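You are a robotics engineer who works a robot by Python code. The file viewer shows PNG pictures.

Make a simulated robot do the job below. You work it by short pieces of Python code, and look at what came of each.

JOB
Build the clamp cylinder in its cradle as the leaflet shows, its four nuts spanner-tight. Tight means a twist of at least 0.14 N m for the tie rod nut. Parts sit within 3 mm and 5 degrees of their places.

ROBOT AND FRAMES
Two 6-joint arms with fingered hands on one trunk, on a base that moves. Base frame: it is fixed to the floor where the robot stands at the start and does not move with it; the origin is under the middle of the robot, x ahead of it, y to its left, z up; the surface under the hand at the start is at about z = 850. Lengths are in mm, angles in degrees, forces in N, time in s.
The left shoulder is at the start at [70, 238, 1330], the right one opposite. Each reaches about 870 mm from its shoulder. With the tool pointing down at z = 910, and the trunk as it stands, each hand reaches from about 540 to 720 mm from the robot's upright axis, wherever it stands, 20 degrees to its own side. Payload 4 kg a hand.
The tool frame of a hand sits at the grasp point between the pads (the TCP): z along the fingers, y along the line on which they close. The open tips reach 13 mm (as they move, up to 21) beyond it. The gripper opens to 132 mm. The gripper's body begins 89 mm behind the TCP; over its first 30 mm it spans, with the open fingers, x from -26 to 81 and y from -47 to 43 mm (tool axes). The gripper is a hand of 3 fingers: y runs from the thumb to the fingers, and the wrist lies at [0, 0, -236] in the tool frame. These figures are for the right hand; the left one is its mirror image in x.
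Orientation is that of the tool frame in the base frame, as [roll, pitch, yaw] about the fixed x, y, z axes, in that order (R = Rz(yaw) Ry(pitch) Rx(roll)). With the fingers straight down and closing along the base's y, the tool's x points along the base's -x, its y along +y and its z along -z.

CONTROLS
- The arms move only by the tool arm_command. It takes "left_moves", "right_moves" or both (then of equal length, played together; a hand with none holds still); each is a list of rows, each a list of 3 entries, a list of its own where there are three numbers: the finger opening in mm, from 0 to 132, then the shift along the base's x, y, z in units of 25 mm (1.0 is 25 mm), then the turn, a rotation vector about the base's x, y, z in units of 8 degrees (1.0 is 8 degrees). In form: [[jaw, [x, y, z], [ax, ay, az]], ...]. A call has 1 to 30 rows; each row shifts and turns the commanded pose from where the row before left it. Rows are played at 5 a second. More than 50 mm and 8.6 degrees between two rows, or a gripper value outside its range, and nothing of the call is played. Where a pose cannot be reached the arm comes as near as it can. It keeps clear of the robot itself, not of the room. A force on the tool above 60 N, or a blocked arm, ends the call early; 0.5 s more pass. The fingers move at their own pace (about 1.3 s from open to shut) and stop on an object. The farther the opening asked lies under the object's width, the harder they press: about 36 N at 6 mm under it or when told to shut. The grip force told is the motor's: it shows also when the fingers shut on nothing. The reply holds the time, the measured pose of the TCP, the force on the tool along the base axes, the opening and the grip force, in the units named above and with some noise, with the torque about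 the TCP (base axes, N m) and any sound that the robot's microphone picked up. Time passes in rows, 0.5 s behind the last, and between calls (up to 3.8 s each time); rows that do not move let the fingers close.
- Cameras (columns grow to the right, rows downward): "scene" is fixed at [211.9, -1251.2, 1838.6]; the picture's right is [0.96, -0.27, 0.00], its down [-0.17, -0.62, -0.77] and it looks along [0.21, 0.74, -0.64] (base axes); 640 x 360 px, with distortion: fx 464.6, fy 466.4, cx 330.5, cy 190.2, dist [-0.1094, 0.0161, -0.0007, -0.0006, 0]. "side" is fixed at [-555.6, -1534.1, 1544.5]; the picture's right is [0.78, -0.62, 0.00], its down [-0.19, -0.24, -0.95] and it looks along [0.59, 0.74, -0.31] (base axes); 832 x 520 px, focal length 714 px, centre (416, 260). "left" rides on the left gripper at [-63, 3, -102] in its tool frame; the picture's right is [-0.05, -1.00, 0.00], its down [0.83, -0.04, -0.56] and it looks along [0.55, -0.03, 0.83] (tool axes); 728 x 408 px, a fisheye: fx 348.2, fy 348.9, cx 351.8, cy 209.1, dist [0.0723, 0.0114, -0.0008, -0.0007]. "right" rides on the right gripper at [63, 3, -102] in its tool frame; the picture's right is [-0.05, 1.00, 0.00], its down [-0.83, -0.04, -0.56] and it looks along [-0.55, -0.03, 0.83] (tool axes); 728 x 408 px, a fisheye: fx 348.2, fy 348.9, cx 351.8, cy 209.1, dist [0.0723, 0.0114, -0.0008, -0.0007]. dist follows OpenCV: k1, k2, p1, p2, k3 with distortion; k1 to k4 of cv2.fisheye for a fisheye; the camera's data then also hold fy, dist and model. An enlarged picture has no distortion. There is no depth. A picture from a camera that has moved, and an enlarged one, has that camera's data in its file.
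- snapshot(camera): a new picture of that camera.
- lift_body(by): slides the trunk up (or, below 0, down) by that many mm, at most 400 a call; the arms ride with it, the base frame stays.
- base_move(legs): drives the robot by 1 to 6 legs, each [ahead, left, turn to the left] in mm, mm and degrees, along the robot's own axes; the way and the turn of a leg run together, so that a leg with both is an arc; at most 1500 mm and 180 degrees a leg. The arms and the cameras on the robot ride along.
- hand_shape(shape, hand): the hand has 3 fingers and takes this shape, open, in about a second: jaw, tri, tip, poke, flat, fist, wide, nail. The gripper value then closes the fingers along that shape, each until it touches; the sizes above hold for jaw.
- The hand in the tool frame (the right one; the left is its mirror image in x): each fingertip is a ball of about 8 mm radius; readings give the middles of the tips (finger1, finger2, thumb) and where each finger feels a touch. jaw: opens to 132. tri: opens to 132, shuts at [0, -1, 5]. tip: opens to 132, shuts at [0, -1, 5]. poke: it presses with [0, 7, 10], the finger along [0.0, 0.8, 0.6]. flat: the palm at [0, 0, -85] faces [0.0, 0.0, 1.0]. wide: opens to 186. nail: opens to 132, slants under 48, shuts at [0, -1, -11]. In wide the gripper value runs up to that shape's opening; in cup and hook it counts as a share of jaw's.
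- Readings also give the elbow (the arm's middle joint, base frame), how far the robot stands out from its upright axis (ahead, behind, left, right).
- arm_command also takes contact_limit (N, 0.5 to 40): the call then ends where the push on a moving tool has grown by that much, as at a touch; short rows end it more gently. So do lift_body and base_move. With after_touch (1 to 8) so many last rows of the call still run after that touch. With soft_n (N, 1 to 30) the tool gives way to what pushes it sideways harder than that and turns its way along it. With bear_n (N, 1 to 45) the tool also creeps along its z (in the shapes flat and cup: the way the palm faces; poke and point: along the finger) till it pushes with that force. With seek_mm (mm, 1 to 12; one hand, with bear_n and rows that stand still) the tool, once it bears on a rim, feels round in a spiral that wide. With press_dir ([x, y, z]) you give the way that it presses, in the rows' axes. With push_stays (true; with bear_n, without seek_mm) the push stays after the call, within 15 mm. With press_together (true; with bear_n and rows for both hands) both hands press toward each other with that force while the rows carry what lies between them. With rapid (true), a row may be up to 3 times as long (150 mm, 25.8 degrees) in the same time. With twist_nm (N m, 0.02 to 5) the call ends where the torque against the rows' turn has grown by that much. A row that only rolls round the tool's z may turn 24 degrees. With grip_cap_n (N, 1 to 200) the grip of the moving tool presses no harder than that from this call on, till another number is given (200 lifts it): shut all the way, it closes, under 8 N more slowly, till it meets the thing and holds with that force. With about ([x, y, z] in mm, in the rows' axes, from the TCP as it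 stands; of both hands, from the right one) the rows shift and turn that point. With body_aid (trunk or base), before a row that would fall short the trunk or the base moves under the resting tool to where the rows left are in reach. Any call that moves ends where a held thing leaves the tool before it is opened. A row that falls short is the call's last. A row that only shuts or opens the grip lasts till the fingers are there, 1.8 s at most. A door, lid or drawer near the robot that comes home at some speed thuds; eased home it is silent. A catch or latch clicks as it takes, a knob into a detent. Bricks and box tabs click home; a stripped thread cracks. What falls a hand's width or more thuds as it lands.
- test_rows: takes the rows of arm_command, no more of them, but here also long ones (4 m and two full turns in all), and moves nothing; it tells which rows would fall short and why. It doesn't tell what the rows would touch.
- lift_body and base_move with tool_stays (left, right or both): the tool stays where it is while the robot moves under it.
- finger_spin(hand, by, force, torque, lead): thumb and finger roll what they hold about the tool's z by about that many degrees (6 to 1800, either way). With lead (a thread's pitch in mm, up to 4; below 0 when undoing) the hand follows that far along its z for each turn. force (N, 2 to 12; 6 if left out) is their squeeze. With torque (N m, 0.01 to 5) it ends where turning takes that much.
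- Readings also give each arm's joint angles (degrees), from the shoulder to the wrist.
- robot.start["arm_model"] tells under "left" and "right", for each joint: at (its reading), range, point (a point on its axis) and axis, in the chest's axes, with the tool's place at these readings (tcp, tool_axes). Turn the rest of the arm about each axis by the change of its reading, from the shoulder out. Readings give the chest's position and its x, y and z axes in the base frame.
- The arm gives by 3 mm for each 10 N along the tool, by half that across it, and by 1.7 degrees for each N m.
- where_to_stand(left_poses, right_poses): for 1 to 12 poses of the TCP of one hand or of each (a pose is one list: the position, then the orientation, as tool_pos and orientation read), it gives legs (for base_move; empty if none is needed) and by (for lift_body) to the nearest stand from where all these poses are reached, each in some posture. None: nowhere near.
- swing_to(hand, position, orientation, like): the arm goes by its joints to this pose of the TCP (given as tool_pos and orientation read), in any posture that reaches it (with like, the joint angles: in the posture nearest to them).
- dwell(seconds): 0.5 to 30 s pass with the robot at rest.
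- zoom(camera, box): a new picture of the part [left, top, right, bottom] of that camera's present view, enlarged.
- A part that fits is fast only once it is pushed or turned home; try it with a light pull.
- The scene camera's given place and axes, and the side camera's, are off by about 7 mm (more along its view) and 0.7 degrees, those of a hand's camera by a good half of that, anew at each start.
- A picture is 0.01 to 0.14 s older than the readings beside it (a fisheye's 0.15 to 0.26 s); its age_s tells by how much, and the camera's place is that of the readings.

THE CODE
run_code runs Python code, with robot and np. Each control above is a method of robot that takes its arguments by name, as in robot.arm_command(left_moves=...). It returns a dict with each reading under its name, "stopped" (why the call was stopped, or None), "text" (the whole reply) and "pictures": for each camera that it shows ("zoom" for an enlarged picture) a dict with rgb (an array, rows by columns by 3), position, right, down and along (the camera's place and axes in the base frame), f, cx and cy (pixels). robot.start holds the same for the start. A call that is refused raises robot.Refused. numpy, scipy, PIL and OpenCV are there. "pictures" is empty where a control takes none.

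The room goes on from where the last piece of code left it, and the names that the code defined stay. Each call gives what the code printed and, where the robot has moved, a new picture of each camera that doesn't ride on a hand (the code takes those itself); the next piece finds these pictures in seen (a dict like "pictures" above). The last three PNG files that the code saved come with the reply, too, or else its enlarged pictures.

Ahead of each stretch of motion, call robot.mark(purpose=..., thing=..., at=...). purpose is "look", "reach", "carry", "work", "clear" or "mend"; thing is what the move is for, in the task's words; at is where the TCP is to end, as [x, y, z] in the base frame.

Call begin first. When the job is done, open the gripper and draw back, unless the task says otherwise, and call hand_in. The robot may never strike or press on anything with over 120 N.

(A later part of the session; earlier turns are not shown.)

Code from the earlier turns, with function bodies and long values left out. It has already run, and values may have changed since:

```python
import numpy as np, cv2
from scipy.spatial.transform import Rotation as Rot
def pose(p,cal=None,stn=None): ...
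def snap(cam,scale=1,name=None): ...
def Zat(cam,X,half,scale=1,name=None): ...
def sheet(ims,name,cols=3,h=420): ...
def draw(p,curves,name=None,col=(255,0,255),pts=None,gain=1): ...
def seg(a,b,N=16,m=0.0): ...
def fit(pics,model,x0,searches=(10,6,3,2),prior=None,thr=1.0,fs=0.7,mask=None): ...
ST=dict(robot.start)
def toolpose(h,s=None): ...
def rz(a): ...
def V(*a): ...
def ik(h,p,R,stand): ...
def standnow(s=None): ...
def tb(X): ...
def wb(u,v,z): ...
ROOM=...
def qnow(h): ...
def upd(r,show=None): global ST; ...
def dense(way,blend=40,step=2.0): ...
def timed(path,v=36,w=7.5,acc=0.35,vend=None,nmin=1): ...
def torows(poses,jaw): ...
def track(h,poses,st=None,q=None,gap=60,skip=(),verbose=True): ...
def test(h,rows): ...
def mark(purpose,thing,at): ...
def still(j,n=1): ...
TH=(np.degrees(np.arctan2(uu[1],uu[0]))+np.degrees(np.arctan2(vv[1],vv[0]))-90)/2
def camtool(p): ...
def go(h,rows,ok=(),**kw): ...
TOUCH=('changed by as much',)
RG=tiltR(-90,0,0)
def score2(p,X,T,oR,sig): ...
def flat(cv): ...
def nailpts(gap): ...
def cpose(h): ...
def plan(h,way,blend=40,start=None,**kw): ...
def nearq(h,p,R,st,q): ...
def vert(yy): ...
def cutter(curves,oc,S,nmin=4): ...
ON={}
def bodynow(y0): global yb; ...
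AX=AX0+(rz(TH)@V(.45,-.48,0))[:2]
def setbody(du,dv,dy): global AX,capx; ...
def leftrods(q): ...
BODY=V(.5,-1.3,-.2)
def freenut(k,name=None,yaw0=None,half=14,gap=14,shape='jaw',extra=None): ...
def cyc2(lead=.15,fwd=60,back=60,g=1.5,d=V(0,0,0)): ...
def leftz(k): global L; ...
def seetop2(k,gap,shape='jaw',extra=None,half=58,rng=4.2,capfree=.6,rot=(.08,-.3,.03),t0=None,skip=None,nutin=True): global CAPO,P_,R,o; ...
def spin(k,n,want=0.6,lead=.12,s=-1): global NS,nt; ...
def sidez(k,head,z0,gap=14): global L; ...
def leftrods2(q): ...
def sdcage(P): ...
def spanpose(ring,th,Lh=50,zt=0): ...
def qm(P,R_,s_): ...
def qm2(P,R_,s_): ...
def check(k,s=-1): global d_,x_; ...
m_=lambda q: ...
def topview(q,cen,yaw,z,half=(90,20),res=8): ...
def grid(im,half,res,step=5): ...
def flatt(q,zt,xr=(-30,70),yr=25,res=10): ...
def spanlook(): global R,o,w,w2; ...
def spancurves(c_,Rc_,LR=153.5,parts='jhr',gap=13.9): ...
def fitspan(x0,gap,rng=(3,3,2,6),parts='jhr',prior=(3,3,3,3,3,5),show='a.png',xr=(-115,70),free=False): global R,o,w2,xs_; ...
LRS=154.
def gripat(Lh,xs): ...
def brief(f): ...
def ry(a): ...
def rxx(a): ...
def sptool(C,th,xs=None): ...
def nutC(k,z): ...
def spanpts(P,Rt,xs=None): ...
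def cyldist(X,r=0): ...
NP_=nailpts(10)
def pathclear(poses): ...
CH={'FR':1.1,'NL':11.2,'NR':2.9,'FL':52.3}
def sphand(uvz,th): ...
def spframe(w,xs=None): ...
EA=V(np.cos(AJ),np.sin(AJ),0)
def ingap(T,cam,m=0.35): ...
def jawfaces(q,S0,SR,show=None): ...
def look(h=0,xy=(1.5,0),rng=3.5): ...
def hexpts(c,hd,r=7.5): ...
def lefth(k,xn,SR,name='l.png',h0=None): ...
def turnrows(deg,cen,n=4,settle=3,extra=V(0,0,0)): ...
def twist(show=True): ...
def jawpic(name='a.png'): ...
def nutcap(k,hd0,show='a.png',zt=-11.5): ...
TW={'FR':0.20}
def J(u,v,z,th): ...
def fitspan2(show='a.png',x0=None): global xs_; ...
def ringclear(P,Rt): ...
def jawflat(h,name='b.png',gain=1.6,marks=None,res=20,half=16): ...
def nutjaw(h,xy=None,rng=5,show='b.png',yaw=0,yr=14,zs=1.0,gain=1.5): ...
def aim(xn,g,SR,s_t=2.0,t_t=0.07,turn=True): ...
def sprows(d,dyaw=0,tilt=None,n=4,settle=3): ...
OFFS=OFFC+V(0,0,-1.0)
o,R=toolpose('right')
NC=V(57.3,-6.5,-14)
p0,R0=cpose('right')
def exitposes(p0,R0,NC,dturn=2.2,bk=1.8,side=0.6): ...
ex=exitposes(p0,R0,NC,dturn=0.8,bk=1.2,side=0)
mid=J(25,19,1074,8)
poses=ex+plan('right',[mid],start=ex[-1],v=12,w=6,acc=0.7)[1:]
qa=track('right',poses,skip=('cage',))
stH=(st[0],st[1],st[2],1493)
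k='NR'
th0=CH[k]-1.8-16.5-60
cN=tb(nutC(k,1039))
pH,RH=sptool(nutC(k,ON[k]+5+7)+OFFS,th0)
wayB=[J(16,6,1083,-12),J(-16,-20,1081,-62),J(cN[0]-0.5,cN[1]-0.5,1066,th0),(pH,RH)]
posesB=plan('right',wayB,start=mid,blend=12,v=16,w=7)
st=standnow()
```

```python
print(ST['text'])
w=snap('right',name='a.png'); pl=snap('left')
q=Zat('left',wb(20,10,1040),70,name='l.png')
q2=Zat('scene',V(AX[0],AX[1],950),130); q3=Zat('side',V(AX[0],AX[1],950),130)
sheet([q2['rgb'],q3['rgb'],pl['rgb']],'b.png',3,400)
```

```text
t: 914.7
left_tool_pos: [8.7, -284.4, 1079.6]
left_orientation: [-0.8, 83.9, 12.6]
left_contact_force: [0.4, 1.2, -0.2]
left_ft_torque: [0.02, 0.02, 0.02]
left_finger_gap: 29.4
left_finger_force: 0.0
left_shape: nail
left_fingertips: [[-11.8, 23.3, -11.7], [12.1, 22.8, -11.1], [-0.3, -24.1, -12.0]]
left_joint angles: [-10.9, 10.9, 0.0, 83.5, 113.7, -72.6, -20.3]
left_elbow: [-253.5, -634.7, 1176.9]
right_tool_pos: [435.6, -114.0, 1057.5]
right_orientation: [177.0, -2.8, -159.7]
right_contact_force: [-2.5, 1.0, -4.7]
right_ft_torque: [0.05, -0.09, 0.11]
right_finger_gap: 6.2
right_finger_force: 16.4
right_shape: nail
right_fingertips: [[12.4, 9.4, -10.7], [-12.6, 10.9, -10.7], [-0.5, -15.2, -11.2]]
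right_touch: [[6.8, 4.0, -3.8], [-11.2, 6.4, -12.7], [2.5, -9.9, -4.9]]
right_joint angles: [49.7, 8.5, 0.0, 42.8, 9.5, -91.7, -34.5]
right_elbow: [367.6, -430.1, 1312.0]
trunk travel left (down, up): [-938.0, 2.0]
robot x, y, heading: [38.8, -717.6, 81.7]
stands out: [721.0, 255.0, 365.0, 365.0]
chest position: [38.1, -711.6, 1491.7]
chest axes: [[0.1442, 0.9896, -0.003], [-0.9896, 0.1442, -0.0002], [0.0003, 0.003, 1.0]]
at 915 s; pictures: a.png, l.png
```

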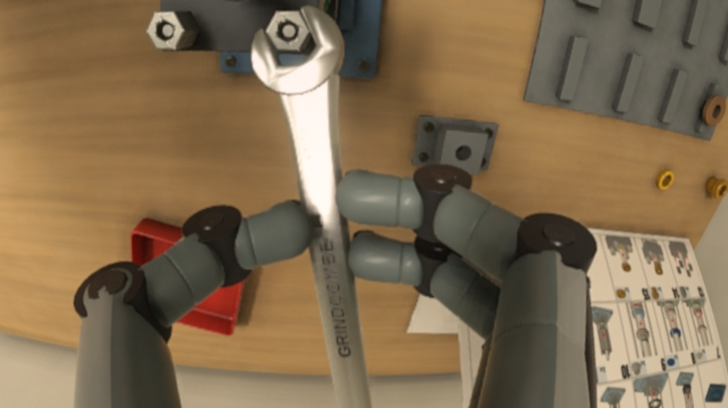

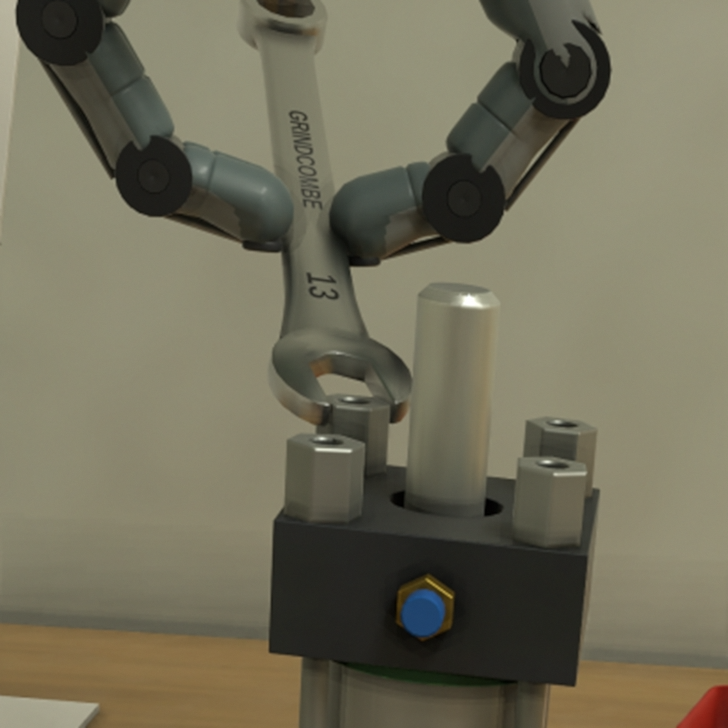

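```python
w=snap('right'); o,R=camtool(w)
qa=Zat('right',o+R@V(45,-4,18),34); qb=Zat('right',o+R@V(-15,0,-15),45)
o,R=camtool(qa); S=nailpts(ST['right_finger_gap']); S=np.c_[o+S[:,:3]@R.T,S[:,3]+1.5]; oc=pose(qa)[0]
def cvs(x):
    Rs=Rot.from_rotvec(x[3:6],degrees=True).as_matrix()
    return spancurves(o+R@x[:3],R@Rs,LRS,parts='jh')
cand=[]; OA,OB=pose(qa),pose(qb)
x0=np.r_[48,-6,20,0,-30,-2]; cut=cutter(cvs(x0),oc,S); m=lambda x,p:cut(cvs(x))
for pit in np.arange(-38,-21,2.0):
    for yw in np.arange(-7,2.1,1.0):
        for L in np.arange(52,62.1,1.5):
            for z0 in (-9,-7):
                Rs=(Rot.from_rotvec([0,0,yw],degrees=True)*Rot.from_rotvec([0,pit,0],degrees=True))
                x=np.r_[V(0,-4.8,z0)+Rs.apply([L,0,0]),Rs.as_rotvec(degrees=True)]
                X,T=flat(m(x,None)); cand.append((score2(qa,X,T,OA,3)+0.5*score2(qb,X,T,OB,3),x))
cand.sort(key=lambda c:-c[0]); best=None
for sc,x in cand[:6]:
    x,inf=fit([qa,qb],m,x,searches=(8,5,4,3),prior=(2,2,2,8,3,3))
    X,T=flat(m(x,None)); sc=score2(qa,X,T,OA,1.5)+0.5*score2(qb,X,T,OB,1.5)
    print(x.round(1),round(sc,2),round(inf['med'],2))
    if best is None or sc>best[0]: best=(sc,x)
xs_=best[1]
sheet([draw(qa,m(xs_,0)),draw(qb,m(xs_,0))],'b.png',2,520)
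setbody(0,0,0)
try: print(bodynow(np.r_[0.5,-1.3,0,0,0,-1.5]))
except Exception as e: print(repr(e))
setbody(*BODY)
```

```text
[ 51.1 -10.7  17.8  -6.4 -19.9  -5.8] 5.25 0.63
[ 50.4 -10.   18.4   4.4 -26.5  -3.7] 5.59 0.81
[ 50.4 -10.   18.6   5.  -26.7  -3.6] 5.57 0.77
[ 50.9 -10.2  18.3  -0.2 -26.5  -4.9] 5.57 0.62
[ 51.  -10.8  18.9  -4.2 -23.8  -6.4] 4.81 0.68
[ 51.1 -10.7  18.4  -4.4 -27.1  -6.3] 5.32 0.53
  station [-1.53 -4.92 -5.62  0.    0.41 -0.42] med 0.38
body [-0.17 -0.83  1.56  2.    0.91 -1.34] 0.39
None
at 915 s; pictures: b.png, a.png
```

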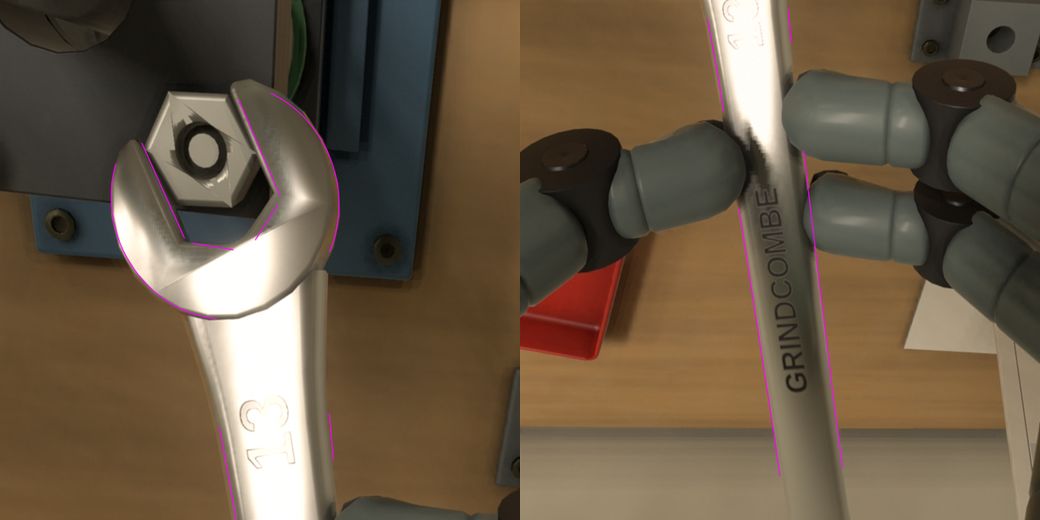

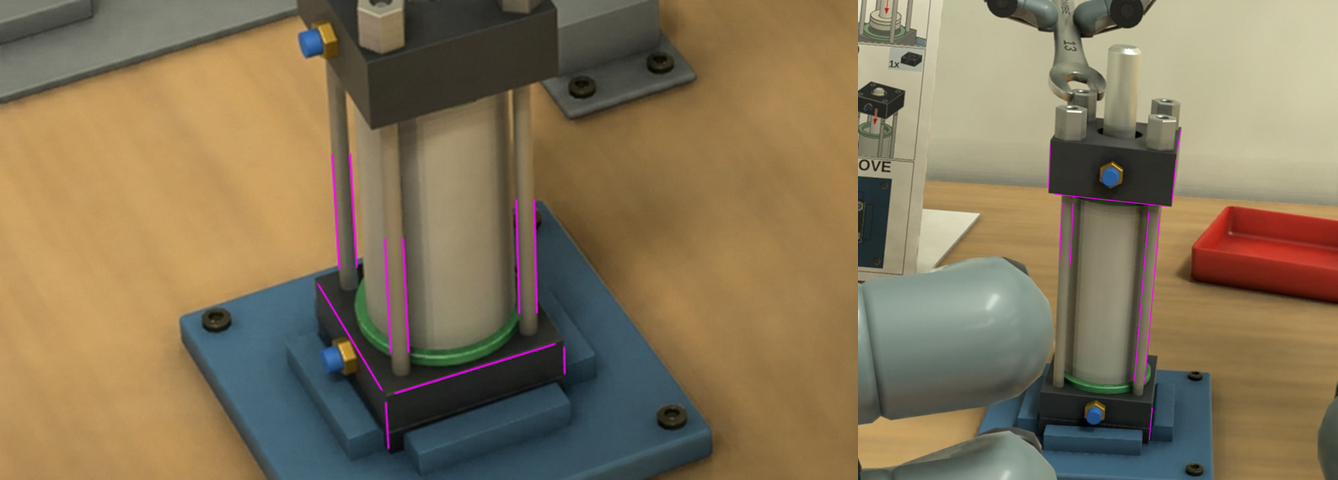

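```python
p0,R0=cpose('right')
Rb=Rot.from_rotvec([2.0,0.91,0],degrees=True).as_matrix()
dn=V(21.5,21.5,150)-Rb@V(21.5,21.5,150)-V(-0.17-0.5,-0.83+1.3,1.56)*V(0,0,1)
print(dn,'(read as base axes if bodynow uses those: differs by under 1.3 mm)')
dnut=rz(TH/2)@dn
c0=V(55.5,-12,20); c1=V(55.5,-9.3,20)
R1=rz(8.5)@R0; p1=p0+R0@c0+dnut-R1@c1
print(p1-p0)
mark('mend','spanner',p1)
poses=timed(dense([(p0,R0),(p1,R1)]),v=2.2,w=1.5,acc=0.4); print(len(poses))
r=go('right',torows(poses,0)+still(0,3))
NC=V(55.5,-9.5,20); twist()
w=snap('right'); o,R=camtool(w)
qa=Zat('right',o+R@V(45,-4,18),34); q=Zat('left',wb(10,10,1040),55)
sheet([qa['rgb'],q['rgb']],'b.png',2,560)
setbody(0,0,0); bodynow(np.r_[0.5,-1.3,0,0,0,-1.5]); setbody(*BODY)
```

```text
[-2.39  5.24 -1.86] (read as base axes if bodynow uses those: differs by under 1.3 mm)
[-6.6   9.52 -2.  ]
9
t=917.1 right tb=[  75.63   43.36 1055.2 ] pos=[429.4, -103.4, 1055.2] ori=[177.0, -3.1, -151.6] F=[0.0, -1.9, -1.9] T=[0.06, 0.0, 0.02] gap=7.0 grip=15.7 q=[ 54.   8.  35.   9. -89. -43.]
   stopped: None | left_mean force: [-0.16, 0.03, 0.21] | right_mean force: [-0.22, -1.12, -1.34] | right_touch: [[9.4, 6.5, -3.9], [-10.7, 6.4, -14.1], [1.3, -7.3, -8.1]] | right joints allow a turn about the tool's z of: [210.0, -130.0]
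  twist -0.024 (couple 0.020, sideways -0.95 N, along 0.65 N, z -1.34) heading 15.9 [[12.0, 12.2, -11.5], [-12.6, 10.9, -10.7], [-0.3, -13.0, -13.4]]
  station [-2.13 -4.31 -2.9   0.03  0.27 -0.38] med 0.43
body [-0.22 -1.73  0.16 -0.72  0.52 -1.46] 0.35
at 917 s; pictures: scene, side, b.png, a.png
```

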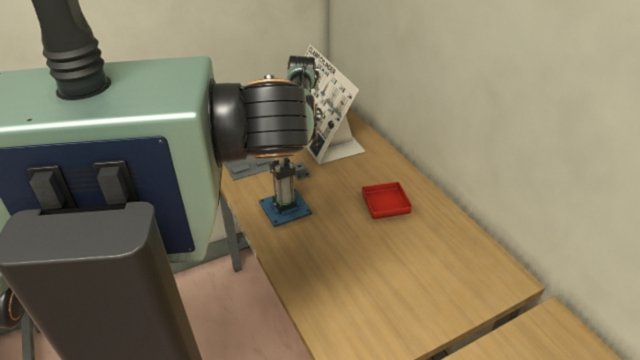

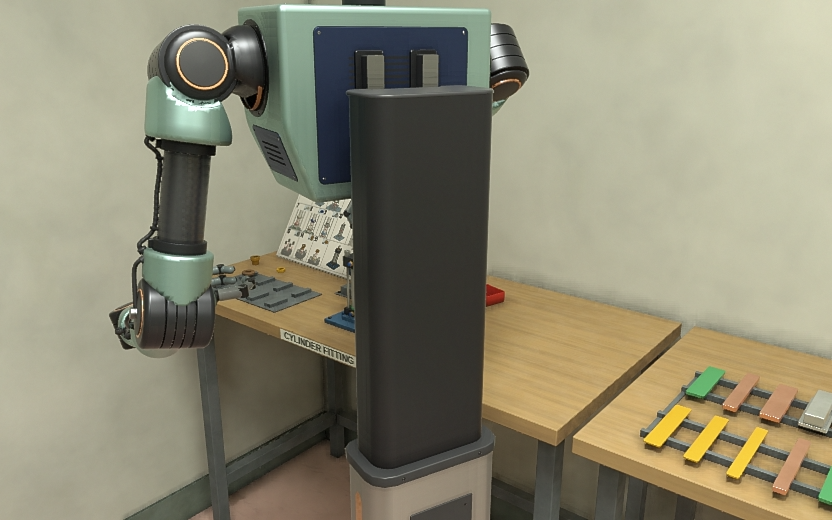

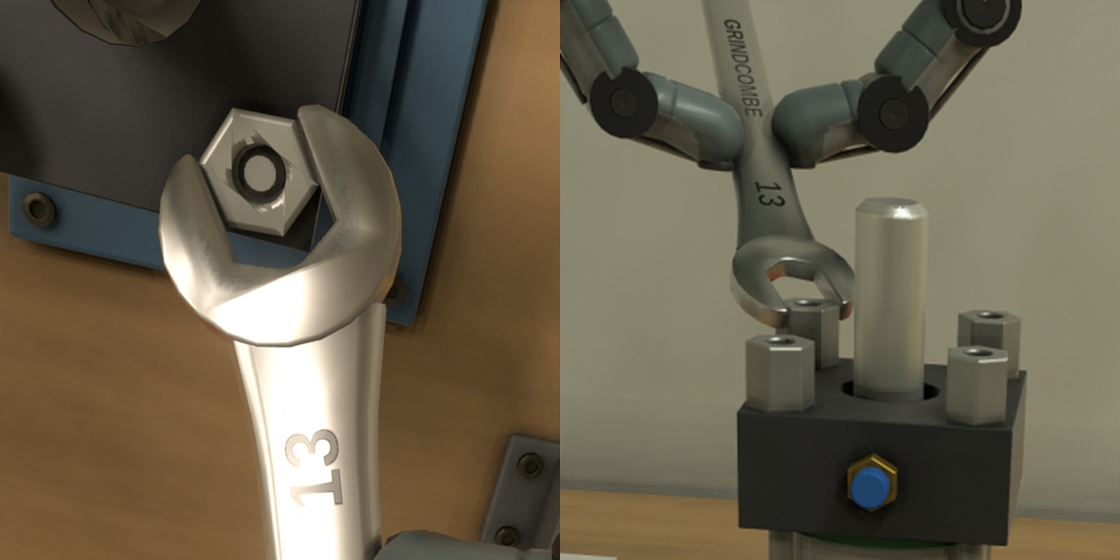

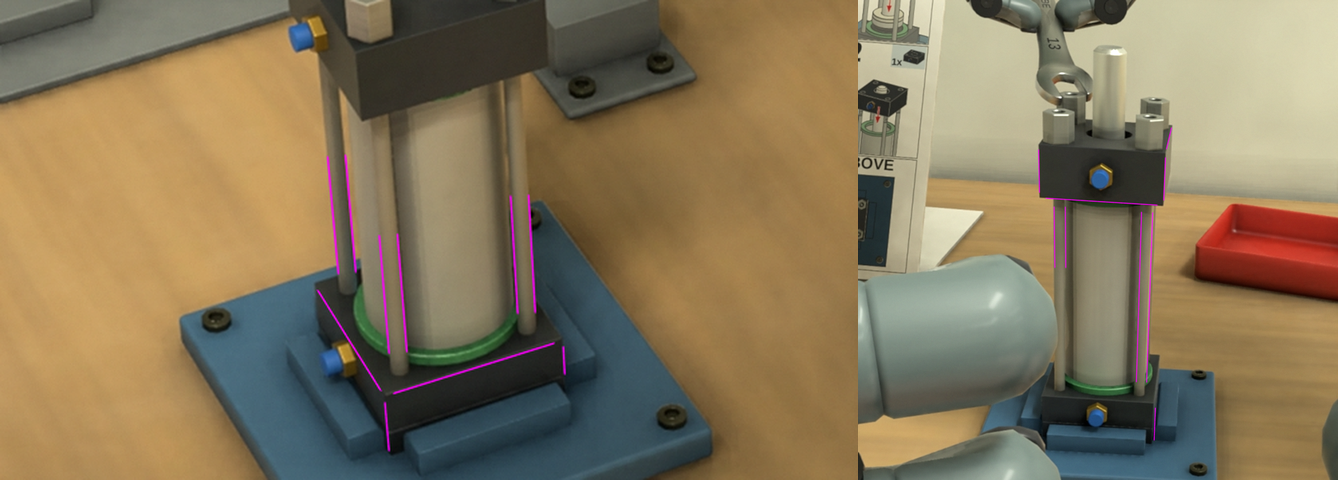

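```python
p0,R0=cpose('right')
xs_=np.r_[50.5,-7.5,18.5,0,-26.5,-2.0]
Rs=Rot.from_rotvec(xs_[3:],degrees=True).as_matrix()
a=-(R0@Rs@EA); print(a)
sd=-R0[:,1]*V(1,1,0)*0.7
ps=[(p0+a*s+sd*min(s,1)+V(0,0,z),R0) for s,z in ((0,0),(1,0),(2.8,0.2),(5.5,0.6),(9,1.5),(13,3.5),(16,6.5))]
mark('mend','spanner',ps[-1][0])
r=go('right',torows(ps,0)+still(0,2),ok=TOUCH,grip_cap_n=11,contact_limit=3.5)
print(ST['right_fingertips'])
w=snap('right'); o,R=camtool(w)
qa=Zat('right',o+R@V(40,-4,15),40); q=Zat('left',wb(30,20,1050),65)
sheet([qa['rgb'],q['rgb']],'b.png',2,560)
```

```text
[0.63 0.67 0.39]
t=919.6 right tb=[  86.8    49.39 1068.9 ] pos=[439.0, -95.1, 1068.9] ori=[177.1, -3.2, -151.8] F=[0.1, 0.1, -0.6] T=[0.03, 0.0, 0.02] gap=4.7 grip=11.1 q=[ 59.   8.  27.   8. -87. -44.]
   stopped: None | left_mean force: [0.18, 0.1, -0.18] | right_mean force: [0.09, 0.05, -0.62] | right_touch: [[7.3, 6.9, -2.9], [-7.3, 9.2, -16.3], [5.2, -4.6, -6.0]] | right joints allow a turn about the tool's z of: [210.0, -120.0]
[[11.7, 13.5, -9.1], [-12.4, 7.3, -11.5], [-0.7, -11.8, -14.6]]
at 920 s; pictures: scene, side, b.png
```

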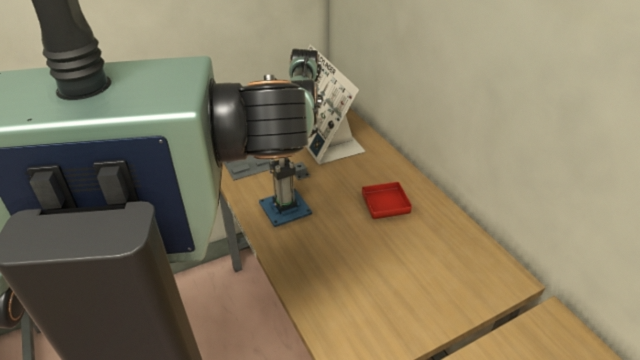

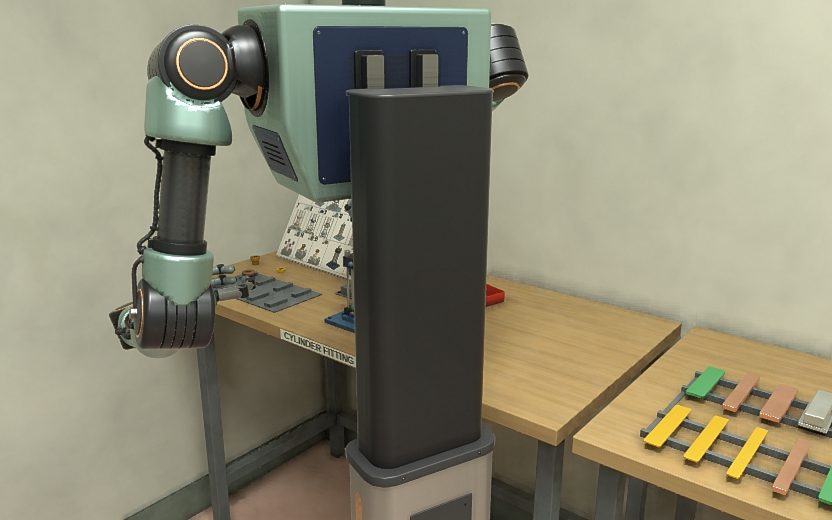

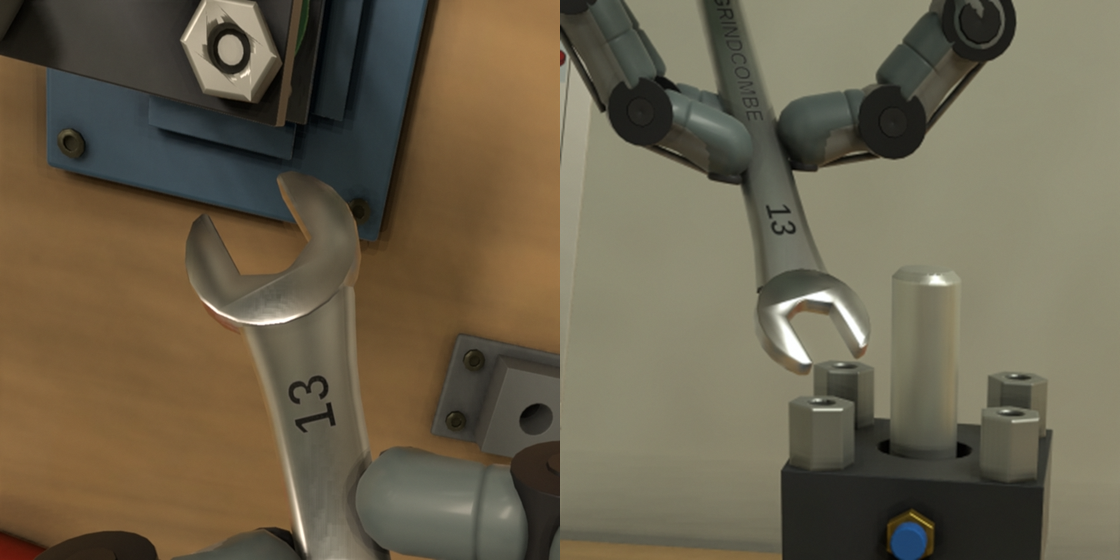

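```python
w=snap('right',name='a.png'); o,R=camtool(w)
qa=Zat('right',o+R@V(30,-4,20),40); ql=Zat('left',o+R@V(-10,0,-20),90)
o,R=camtool(qa); S=nailpts(6); S=np.c_[o+S[:,:3]@R.T,S[:,3]+2.5]; oc=pose(qa)[0]
def cvs(x,parts='jh'):
    Rs=Rot.from_rotvec(x[3:6],degrees=True).as_matrix()
    return spancurves(o+R@x[:3],R@Rs,LRS,parts=parts)
def mk(L,z0,y0,yw,pit,rl):
    Rs=Rot.from_euler('ZYX',[yw,pit,rl],degrees=True)
    return np.r_[V(0,y0,z0)+Rs.apply([L,0,0]),Rs.as_rotvec(degrees=True)]
cand=[]; OA=pose(qa)
x0=mk(57,-13,-2,-5,-45,10); cut=cutter(cvs(x0),oc,S); m=lambda x,p:cut(cvs(x))
for pit in np.arange(-54,-35,2.0):
    for yw in np.arange(-14,1.1,1.5):
        for L in (55,58,61):
            for rl in (0,15):
                x=mk(L,-13,-2,yw,pit,rl); X,T=flat(m(x,None)); cand.append((score2(qa,X,T,OA,5),x))
cand.sort(key=lambda c:-c[0]); best=None
for sc,x in cand[:8]:
    x,inf=fit([qa],m,x,searches=(14,10,6,4,3),prior=(3,3,3,12,6,8))
    X,T=flat(m(x,None)); sc=score2(qa,X,T,OA,1.5)
    print(x.round(1),Rot.from_rotvec(x[3:],degrees=True).as_euler('ZYX',degrees=True).round(1),round(sc,2),round(inf['med'],2))
    if best is None or sc>best[0]: best=(sc,x)
xs_=best[1]
sheet([draw(qa,m(xs_,0)),draw(ql,cvs(xs_,'jhr'))],'b.png',2,560)
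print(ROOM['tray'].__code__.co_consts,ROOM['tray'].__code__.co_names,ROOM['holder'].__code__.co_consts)
```

```text
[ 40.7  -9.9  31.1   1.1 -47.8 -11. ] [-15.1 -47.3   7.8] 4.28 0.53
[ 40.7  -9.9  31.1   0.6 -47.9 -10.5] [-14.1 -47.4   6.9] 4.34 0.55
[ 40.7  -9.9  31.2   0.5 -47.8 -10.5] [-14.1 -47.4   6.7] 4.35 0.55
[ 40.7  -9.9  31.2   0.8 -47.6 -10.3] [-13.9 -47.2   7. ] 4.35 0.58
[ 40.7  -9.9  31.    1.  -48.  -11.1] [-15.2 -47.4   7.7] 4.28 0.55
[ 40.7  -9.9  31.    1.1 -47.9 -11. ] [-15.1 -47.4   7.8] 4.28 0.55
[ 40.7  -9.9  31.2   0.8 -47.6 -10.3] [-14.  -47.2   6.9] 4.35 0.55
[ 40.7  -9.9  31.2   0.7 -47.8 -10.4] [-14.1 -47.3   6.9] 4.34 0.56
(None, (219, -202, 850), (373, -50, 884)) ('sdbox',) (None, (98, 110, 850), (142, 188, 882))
at 920 s; pictures: a.png, b.png
```

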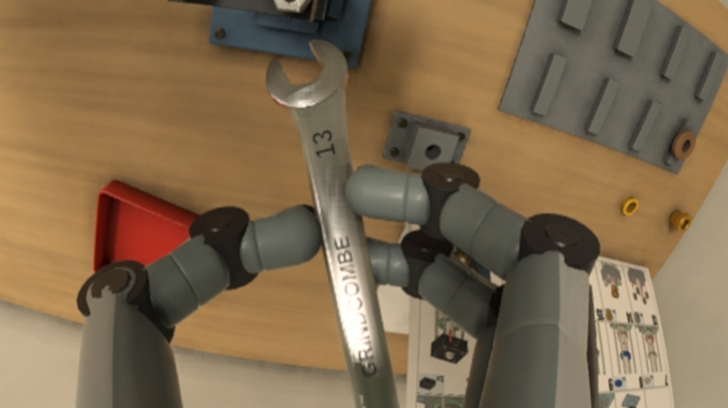

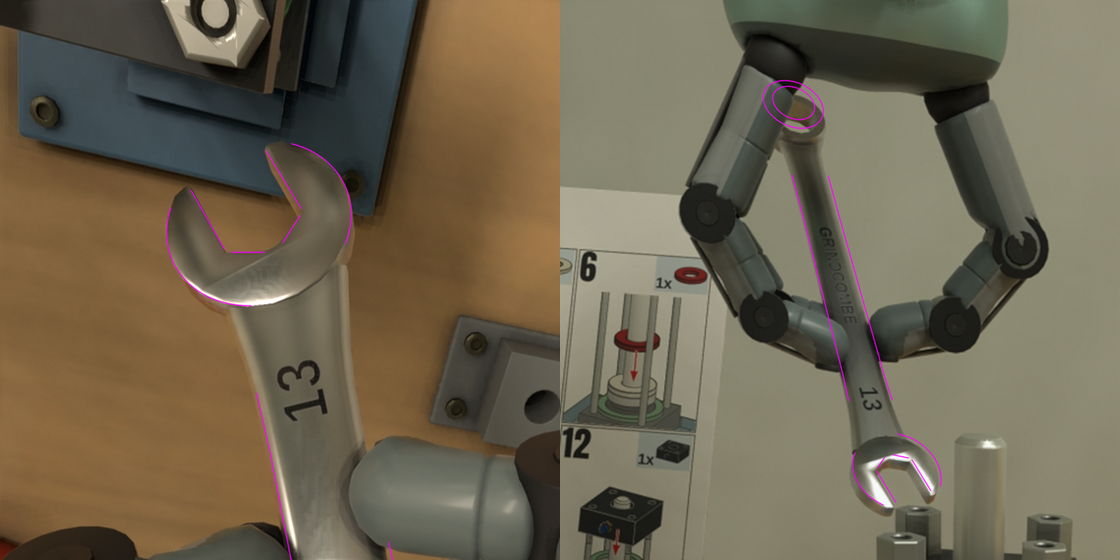

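```python
cT=wb(296,-126,865)
qs=Zat('scene',cT,110); ql=Zat('left',cT,120); qd=Zat('side',cT,130); qr=Zat('right',cT,130)
def traycv(x,p=None):
    Rb=rz(TH+x[2]); c=wb(x[0],x[1],854)
    C=[c+Rb@V(sx*x[3],sy*x[4],x[5]) for sx,sy in ((-1,-1),(1,-1),(1,1),(-1,1),(-1,-1))]
    cv=[seg(C[i]*.93+C[i+1]*.07,C[i]*.07+C[i+1]*.93,30) for i in range(4)]
    if p is not None:
        oc=pose(p)[0]
        for i in range(4):
            mid=(C[i]+C[i+1])/2
            if (mid-c)[:2]@(oc-mid)[:2]>0: cv.append(cv[i]-V(0,0,x[5]-0.5))
    return cv
xT=np.r_[296,-126,0,60,60,25.]
sheet([draw(q_,traycv(xT,q_)) for q_ in (qs,ql,qd,qr)],'a.png',2,480)
```

```text
at 920 s; pictures: a.png
```

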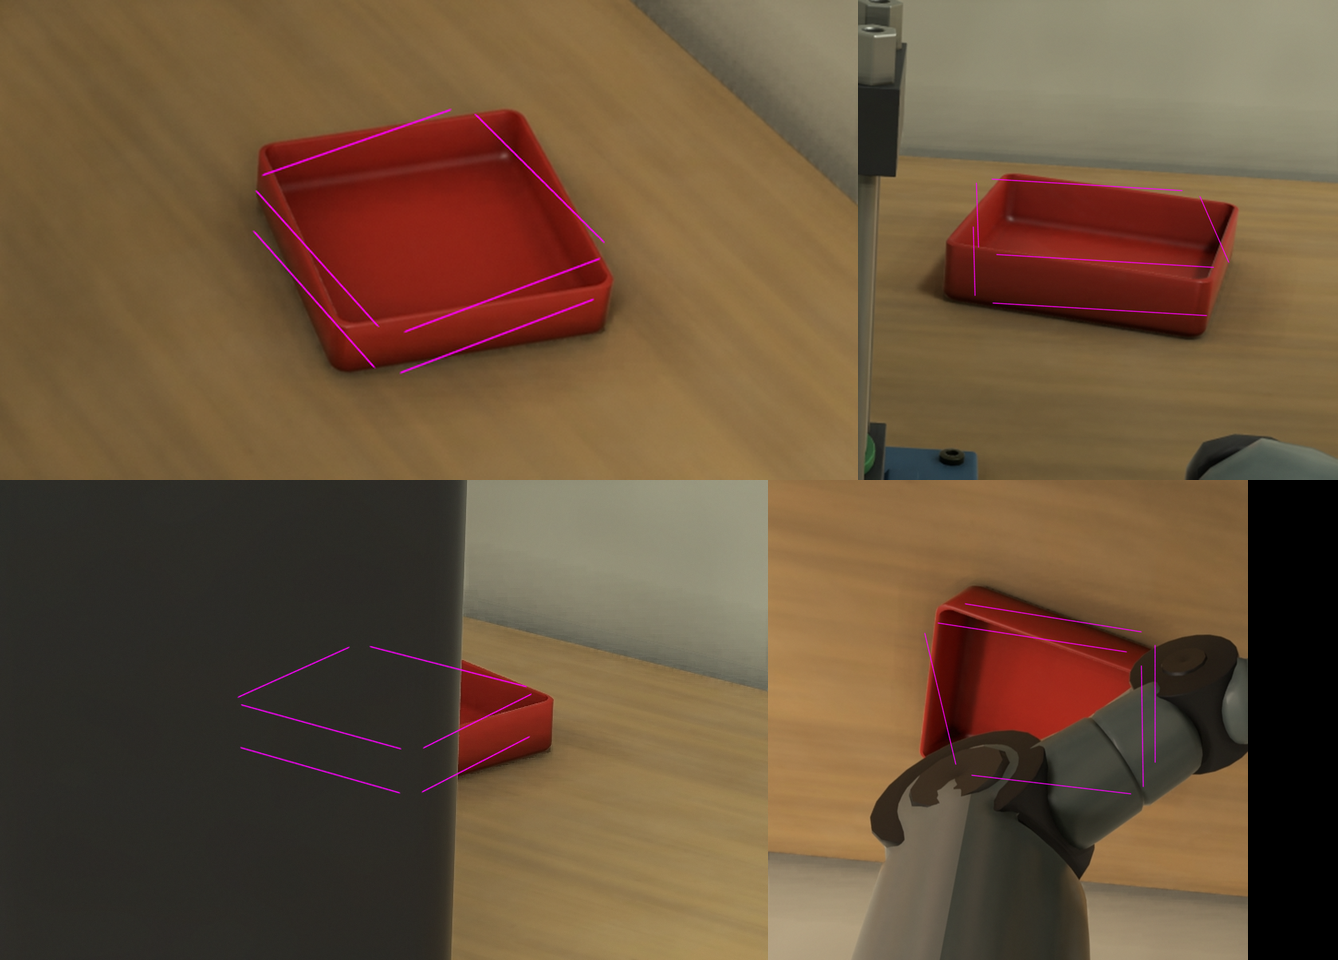

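```python
best=(-1,None); Os,Ol=pose(qs),pose(ql)
for yw in np.arange(-20,-9,2.):
  for du in (-4,0,4):
    for dv in (-4,0,4):
      for a in (60,63,66):
        for hh in (25,28,31):
            x=np.r_[296+du,-126+dv,yw,a,a,hh]; sc=0
            for q_,O_ in ((qs,Os),(ql,Ol)):
                X,T=flat(traycv(x,q_)); sc+=score2(q_,X,T,O_,4)
            if sc>best[0]: best=(sc,x)
xT,inf=fit([qs,ql],traycv,best[1],searches=(14,8,5,3),prior=(5,5,4,4,4,4)); print(xT,inf['med'])
sheet([draw(q_,traycv(xT,q_)) for q_ in (qs,ql,qr)],'a.png',3,400)
```

```text
[ 298.4  -127.04  -15.01   64.84   63.22   23.  ] 0.7931941784059844
at 920 s; pictures: a.png
```

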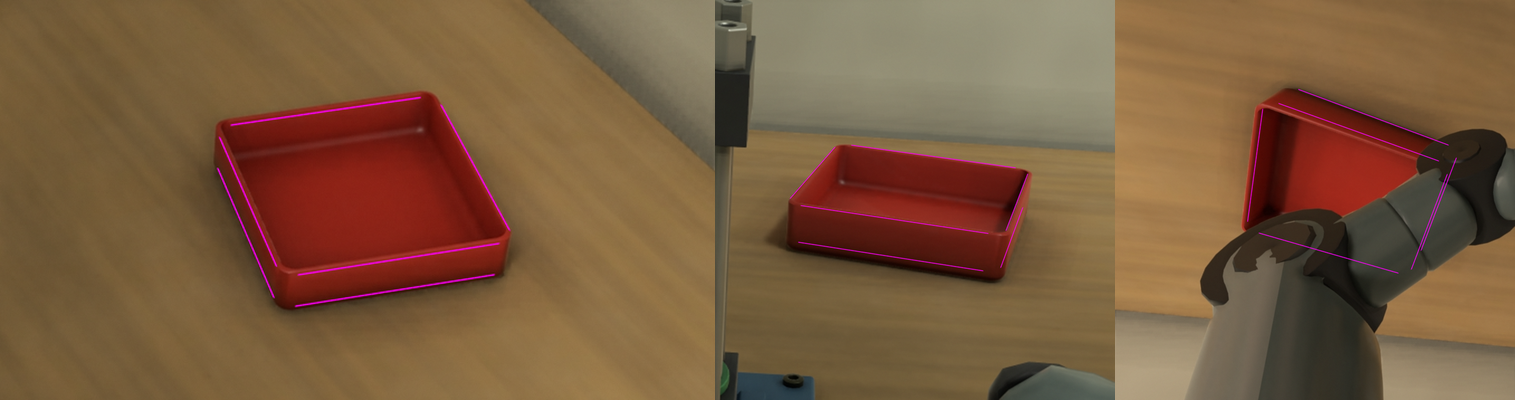

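```python
xs_=np.r_[40.7,-9.9,31.2,(Rot.from_euler('ZYX',[-13.5,-46.5,7],degrees=True)).as_rotvec(degrees=True)]
def sptool2(C,th,slope,xs=None):
    xs=xs_ if xs is None else xs
    Rs=Rot.from_rotvec(xs[3:],degrees=True).as_matrix()
    Rt=vert(th+90)@ry(slope)@Rs.T
    return np.asarray(C,float)-Rt@xs[:3],Rt
Rb=rz(TH+xT[2]); cT=wb(xT[0],xT[1],854)
HEAD=cT+Rb@V(-38,-64.5+4,26.5+5+0.6); print(tb(HEAD))
OFFB=V(2.4,1.1,-4.5)
thT=-105
pF,RF=sptool2(HEAD+OFFB+V(0,0,14),thT,10.5); print(tb(pF),RF[:,2])
p0,R0=cpose('right')
way=[(wb(112,-15,1068),vert(-22+90)),(wb(175,-140,1020),vert(-72+90)@ry(24)),(pF+V(-3,-3,45),RF),(pF,RF)]
poses=plan('right',way,blend=45,v=28,w=7.5); print(len(poses)); pathclear(poses)
qa=track('right',poses,skip=('cage','tray','table'))
print([int(spanpts(*p)[:,2].min()) for p in poses]); print([ringclear(*p) for p in poses])
print(track('right',poses[-4:],q=qa[-5],skip=('cage',)) is not None)
pG,RG=sptool2(HEAD+OFFB,thT,8.8,xs=np.r_[55,-4.3,-13.5,0,0,0]); print(tb(pG),np.round(nearq('right',pG,RG,st,qa[-1])))
test('right',torows(poses,0))
```

```text
[ 246.03 -175.63  886.1 ]
[ 237.1  -222.72  877.54] [ 0.12  0.83 -0.54]
25
  spanner [  8   8  10  13  17  21  27  33  41  50  61  74  88 103 119 134 149 162 169 178 189 202 203 200 199] 
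  fingers [ 60  60  59  60  63  68  73  77  84  92 102 113 126 139 152 164 175 187 193 196 200 205 203 199 198]
  unreachable at 0 [  87.51   50.37 1069.17]
[1026, 1026, 1026, 1025, 1025, 1024, 1023, 1020, 1016, 1013, 1010, 1006, 1003, 1000, 996, 989, 981, 973, 965, 955, 934, 912, 884, 866, 858]
[191, 191, 192, 195, 201, 209, 220, 232, 247, 265, 285, 306, 328, 350, 370, 388, 404, 418, 432, 443, 454, 463, 466, 465, 464]
Traceback (most recent call last):
  File "code367", line 17, in <module>
    print(track('right',poses[-4:],q=qa[-5],skip=('cage',)) is not None)
                                     ~~^^^^
TypeError: 'NoneType' object is not subscriptable
at 920 s; pictures: scene, side
```

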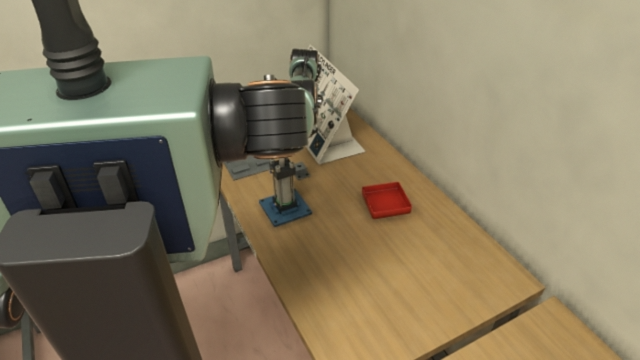

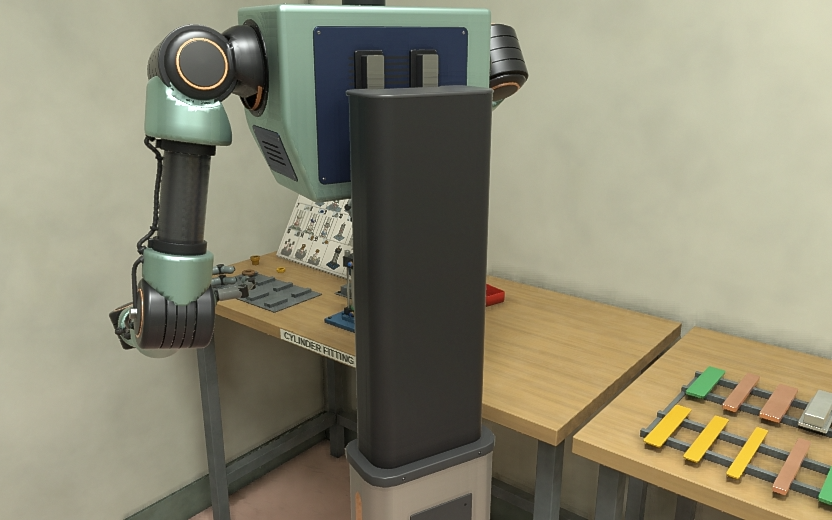

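```python
pF,RF=sptool2(HEAD+OFFB+V(0,0,17),thT,10.5)
way=[(wb(104,-22,1070),vert(-18+90)),(wb(170,-145,1020),vert(-72+90)@ry(22)),(pF+V(-3,-3,45),RF),(pF,RF)]
poses=plan('right',way,blend=45,v=28,w=7.5); print(len(poses)); pathclear(poses)
ok_=[i for i,p in enumerate(poses) if ik('right',*p,st)]; print(ok_)
i0=ok_[0]
qa=track('right',poses[i0:],q=qnow('right'),skip=('cage','tray','table'))
_=track('right',poses[-4:],q=qa[-5],skip=('cage',))
print([int(spanpts(*p)[:,2].min()) for p in poses]); print([int((P+NP_[:,:3]@Rt.T)[:,2].min()) for P,Rt in poses[-3:]])
pG,RG=sptool2(HEAD+OFFB,thT,8.8,xs=np.r_[55,-4.3,-13.5,0,0,0]); print(tb(pG),np.round(nearq('right',pG,RG,st,qa[-1])))
test('right',torows(poses,0))
```

```text
25
  spanner [  8   8   9  11  14  17  23  29  39  49  62  75  89 105 120 135 150 162 169 179 190 203 203 200 199] 
  fingers [ 60  59  58  58  61  67  71  77  86  96 106 117 129 142 154 165 177 188 194 197 201 206 203 200 198]
[1, 2, 3, 4, 5, 6, 7, 8, 9, 10, 11, 12, 13, 14, 15, 16, 17, 18, 19, 20, 21, 22, 23, 24]
  23 rows; q min [-14.   8.  21.   8. -99. -42.] max [ 62.  46.  79. 140. -17.  47.] end [ -4.  33.  46. 140. -24. -18.] margin 15.6 max step 21.7 clear (79, 'prod/finger')
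  3 rows; q min [-14.  33.  46. 121. -24. -18.] max [ -4.  40.  66. 140. -17.   9.] end [ -4.  33.  46. 140. -24. -18.] margin 23.9 max step 17.7 clear (7, 'tray/finger')
[1026, 1026, 1026, 1026, 1026, 1025, 1023, 1020, 1016, 1012, 1008, 1005, 1002, 998, 993, 986, 979, 972, 965, 958, 937, 915, 887, 869, 861]
[892, 875, 867]
[ 239.23 -226.7   859.84] [ 23.  32.  34.  38. -57.  53.]
  test: every row is in reach
right fingertips at the last pose, as now bent (base frame): [[658.0, -331.0, 895.0], [648.0, -344.0, 877.0], [631.0, -337.0, 890.0]]
at 920 s; pictures: scene, side
```

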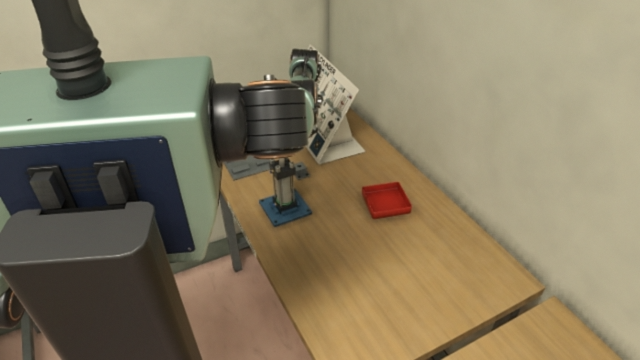

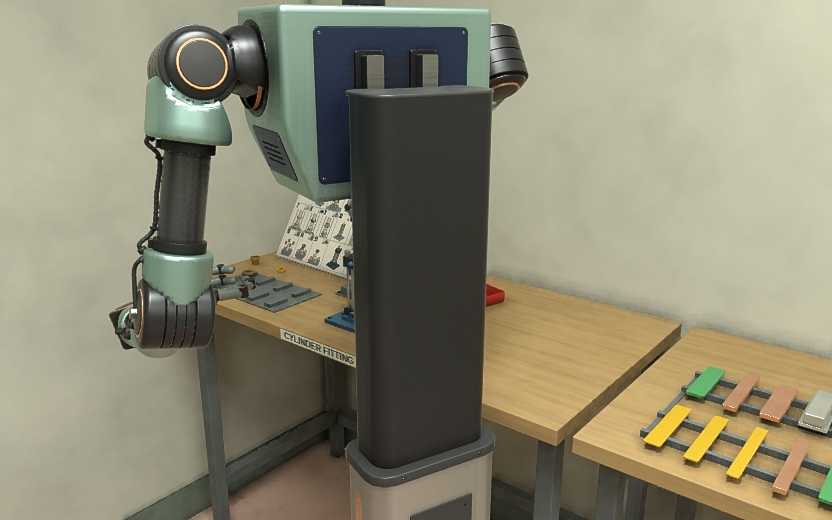

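```python
mark('mend','spanner',pF)
r=go('right',torows(poses,0)+still(0,2))
print(ST['right_fingertips'])
w=snap('right'); o,R=camtool(w)
qa=Zat('right',o+R@V(30,-4,20),45); ql=Zat('left',wb(230,-240,875),110); qs=Zat('scene',wb(235,-220,875),100); qd=Zat('side',wb(235,-240,875),110)
def spcv(o,R,parts='jhr',xs=None):
    xs=xs_ if xs is None else xs
    return spancurves(o+R@xs[:3],R@Rot.from_rotvec(xs[3:],degrees=True).as_matrix(),LRS,parts=parts)
sheet([draw(q_,spcv(o,R)) for q_ in (qa,ql,qs,qd)],'a.png',2,480)
```

```text
t=925.6 right tb=[ 237.58 -221.28  880.9 ] pos=[644.8, -326.7, 880.9] ori=[-172.5, -57.0, 72.4] F=[0.3, -0.3, -0.2] T=[0.04, 0.03, 0.03] gap=0.2 grip=11.2 q=[ -5.  33.  49. 140. -23. -17.]
   stopped: None | left_mean force: [0.15, -0.17, -0.04] | right_mean force: [-0.14, 0.06, -0.49] | right_touch: [[9.9, 0.3, -10.4], [-9.7, 1.1, -13.5], [0.8, -2.4, -10.1]] | right joints allow a turn about the tool's z of: [190.0, -150.0]
[[10.5, 5.6, -13.0], [-12.7, 6.7, -10.0], [-0.3, -9.5, -11.8]]
at 926 s; pictures: scene, side, a.png
```

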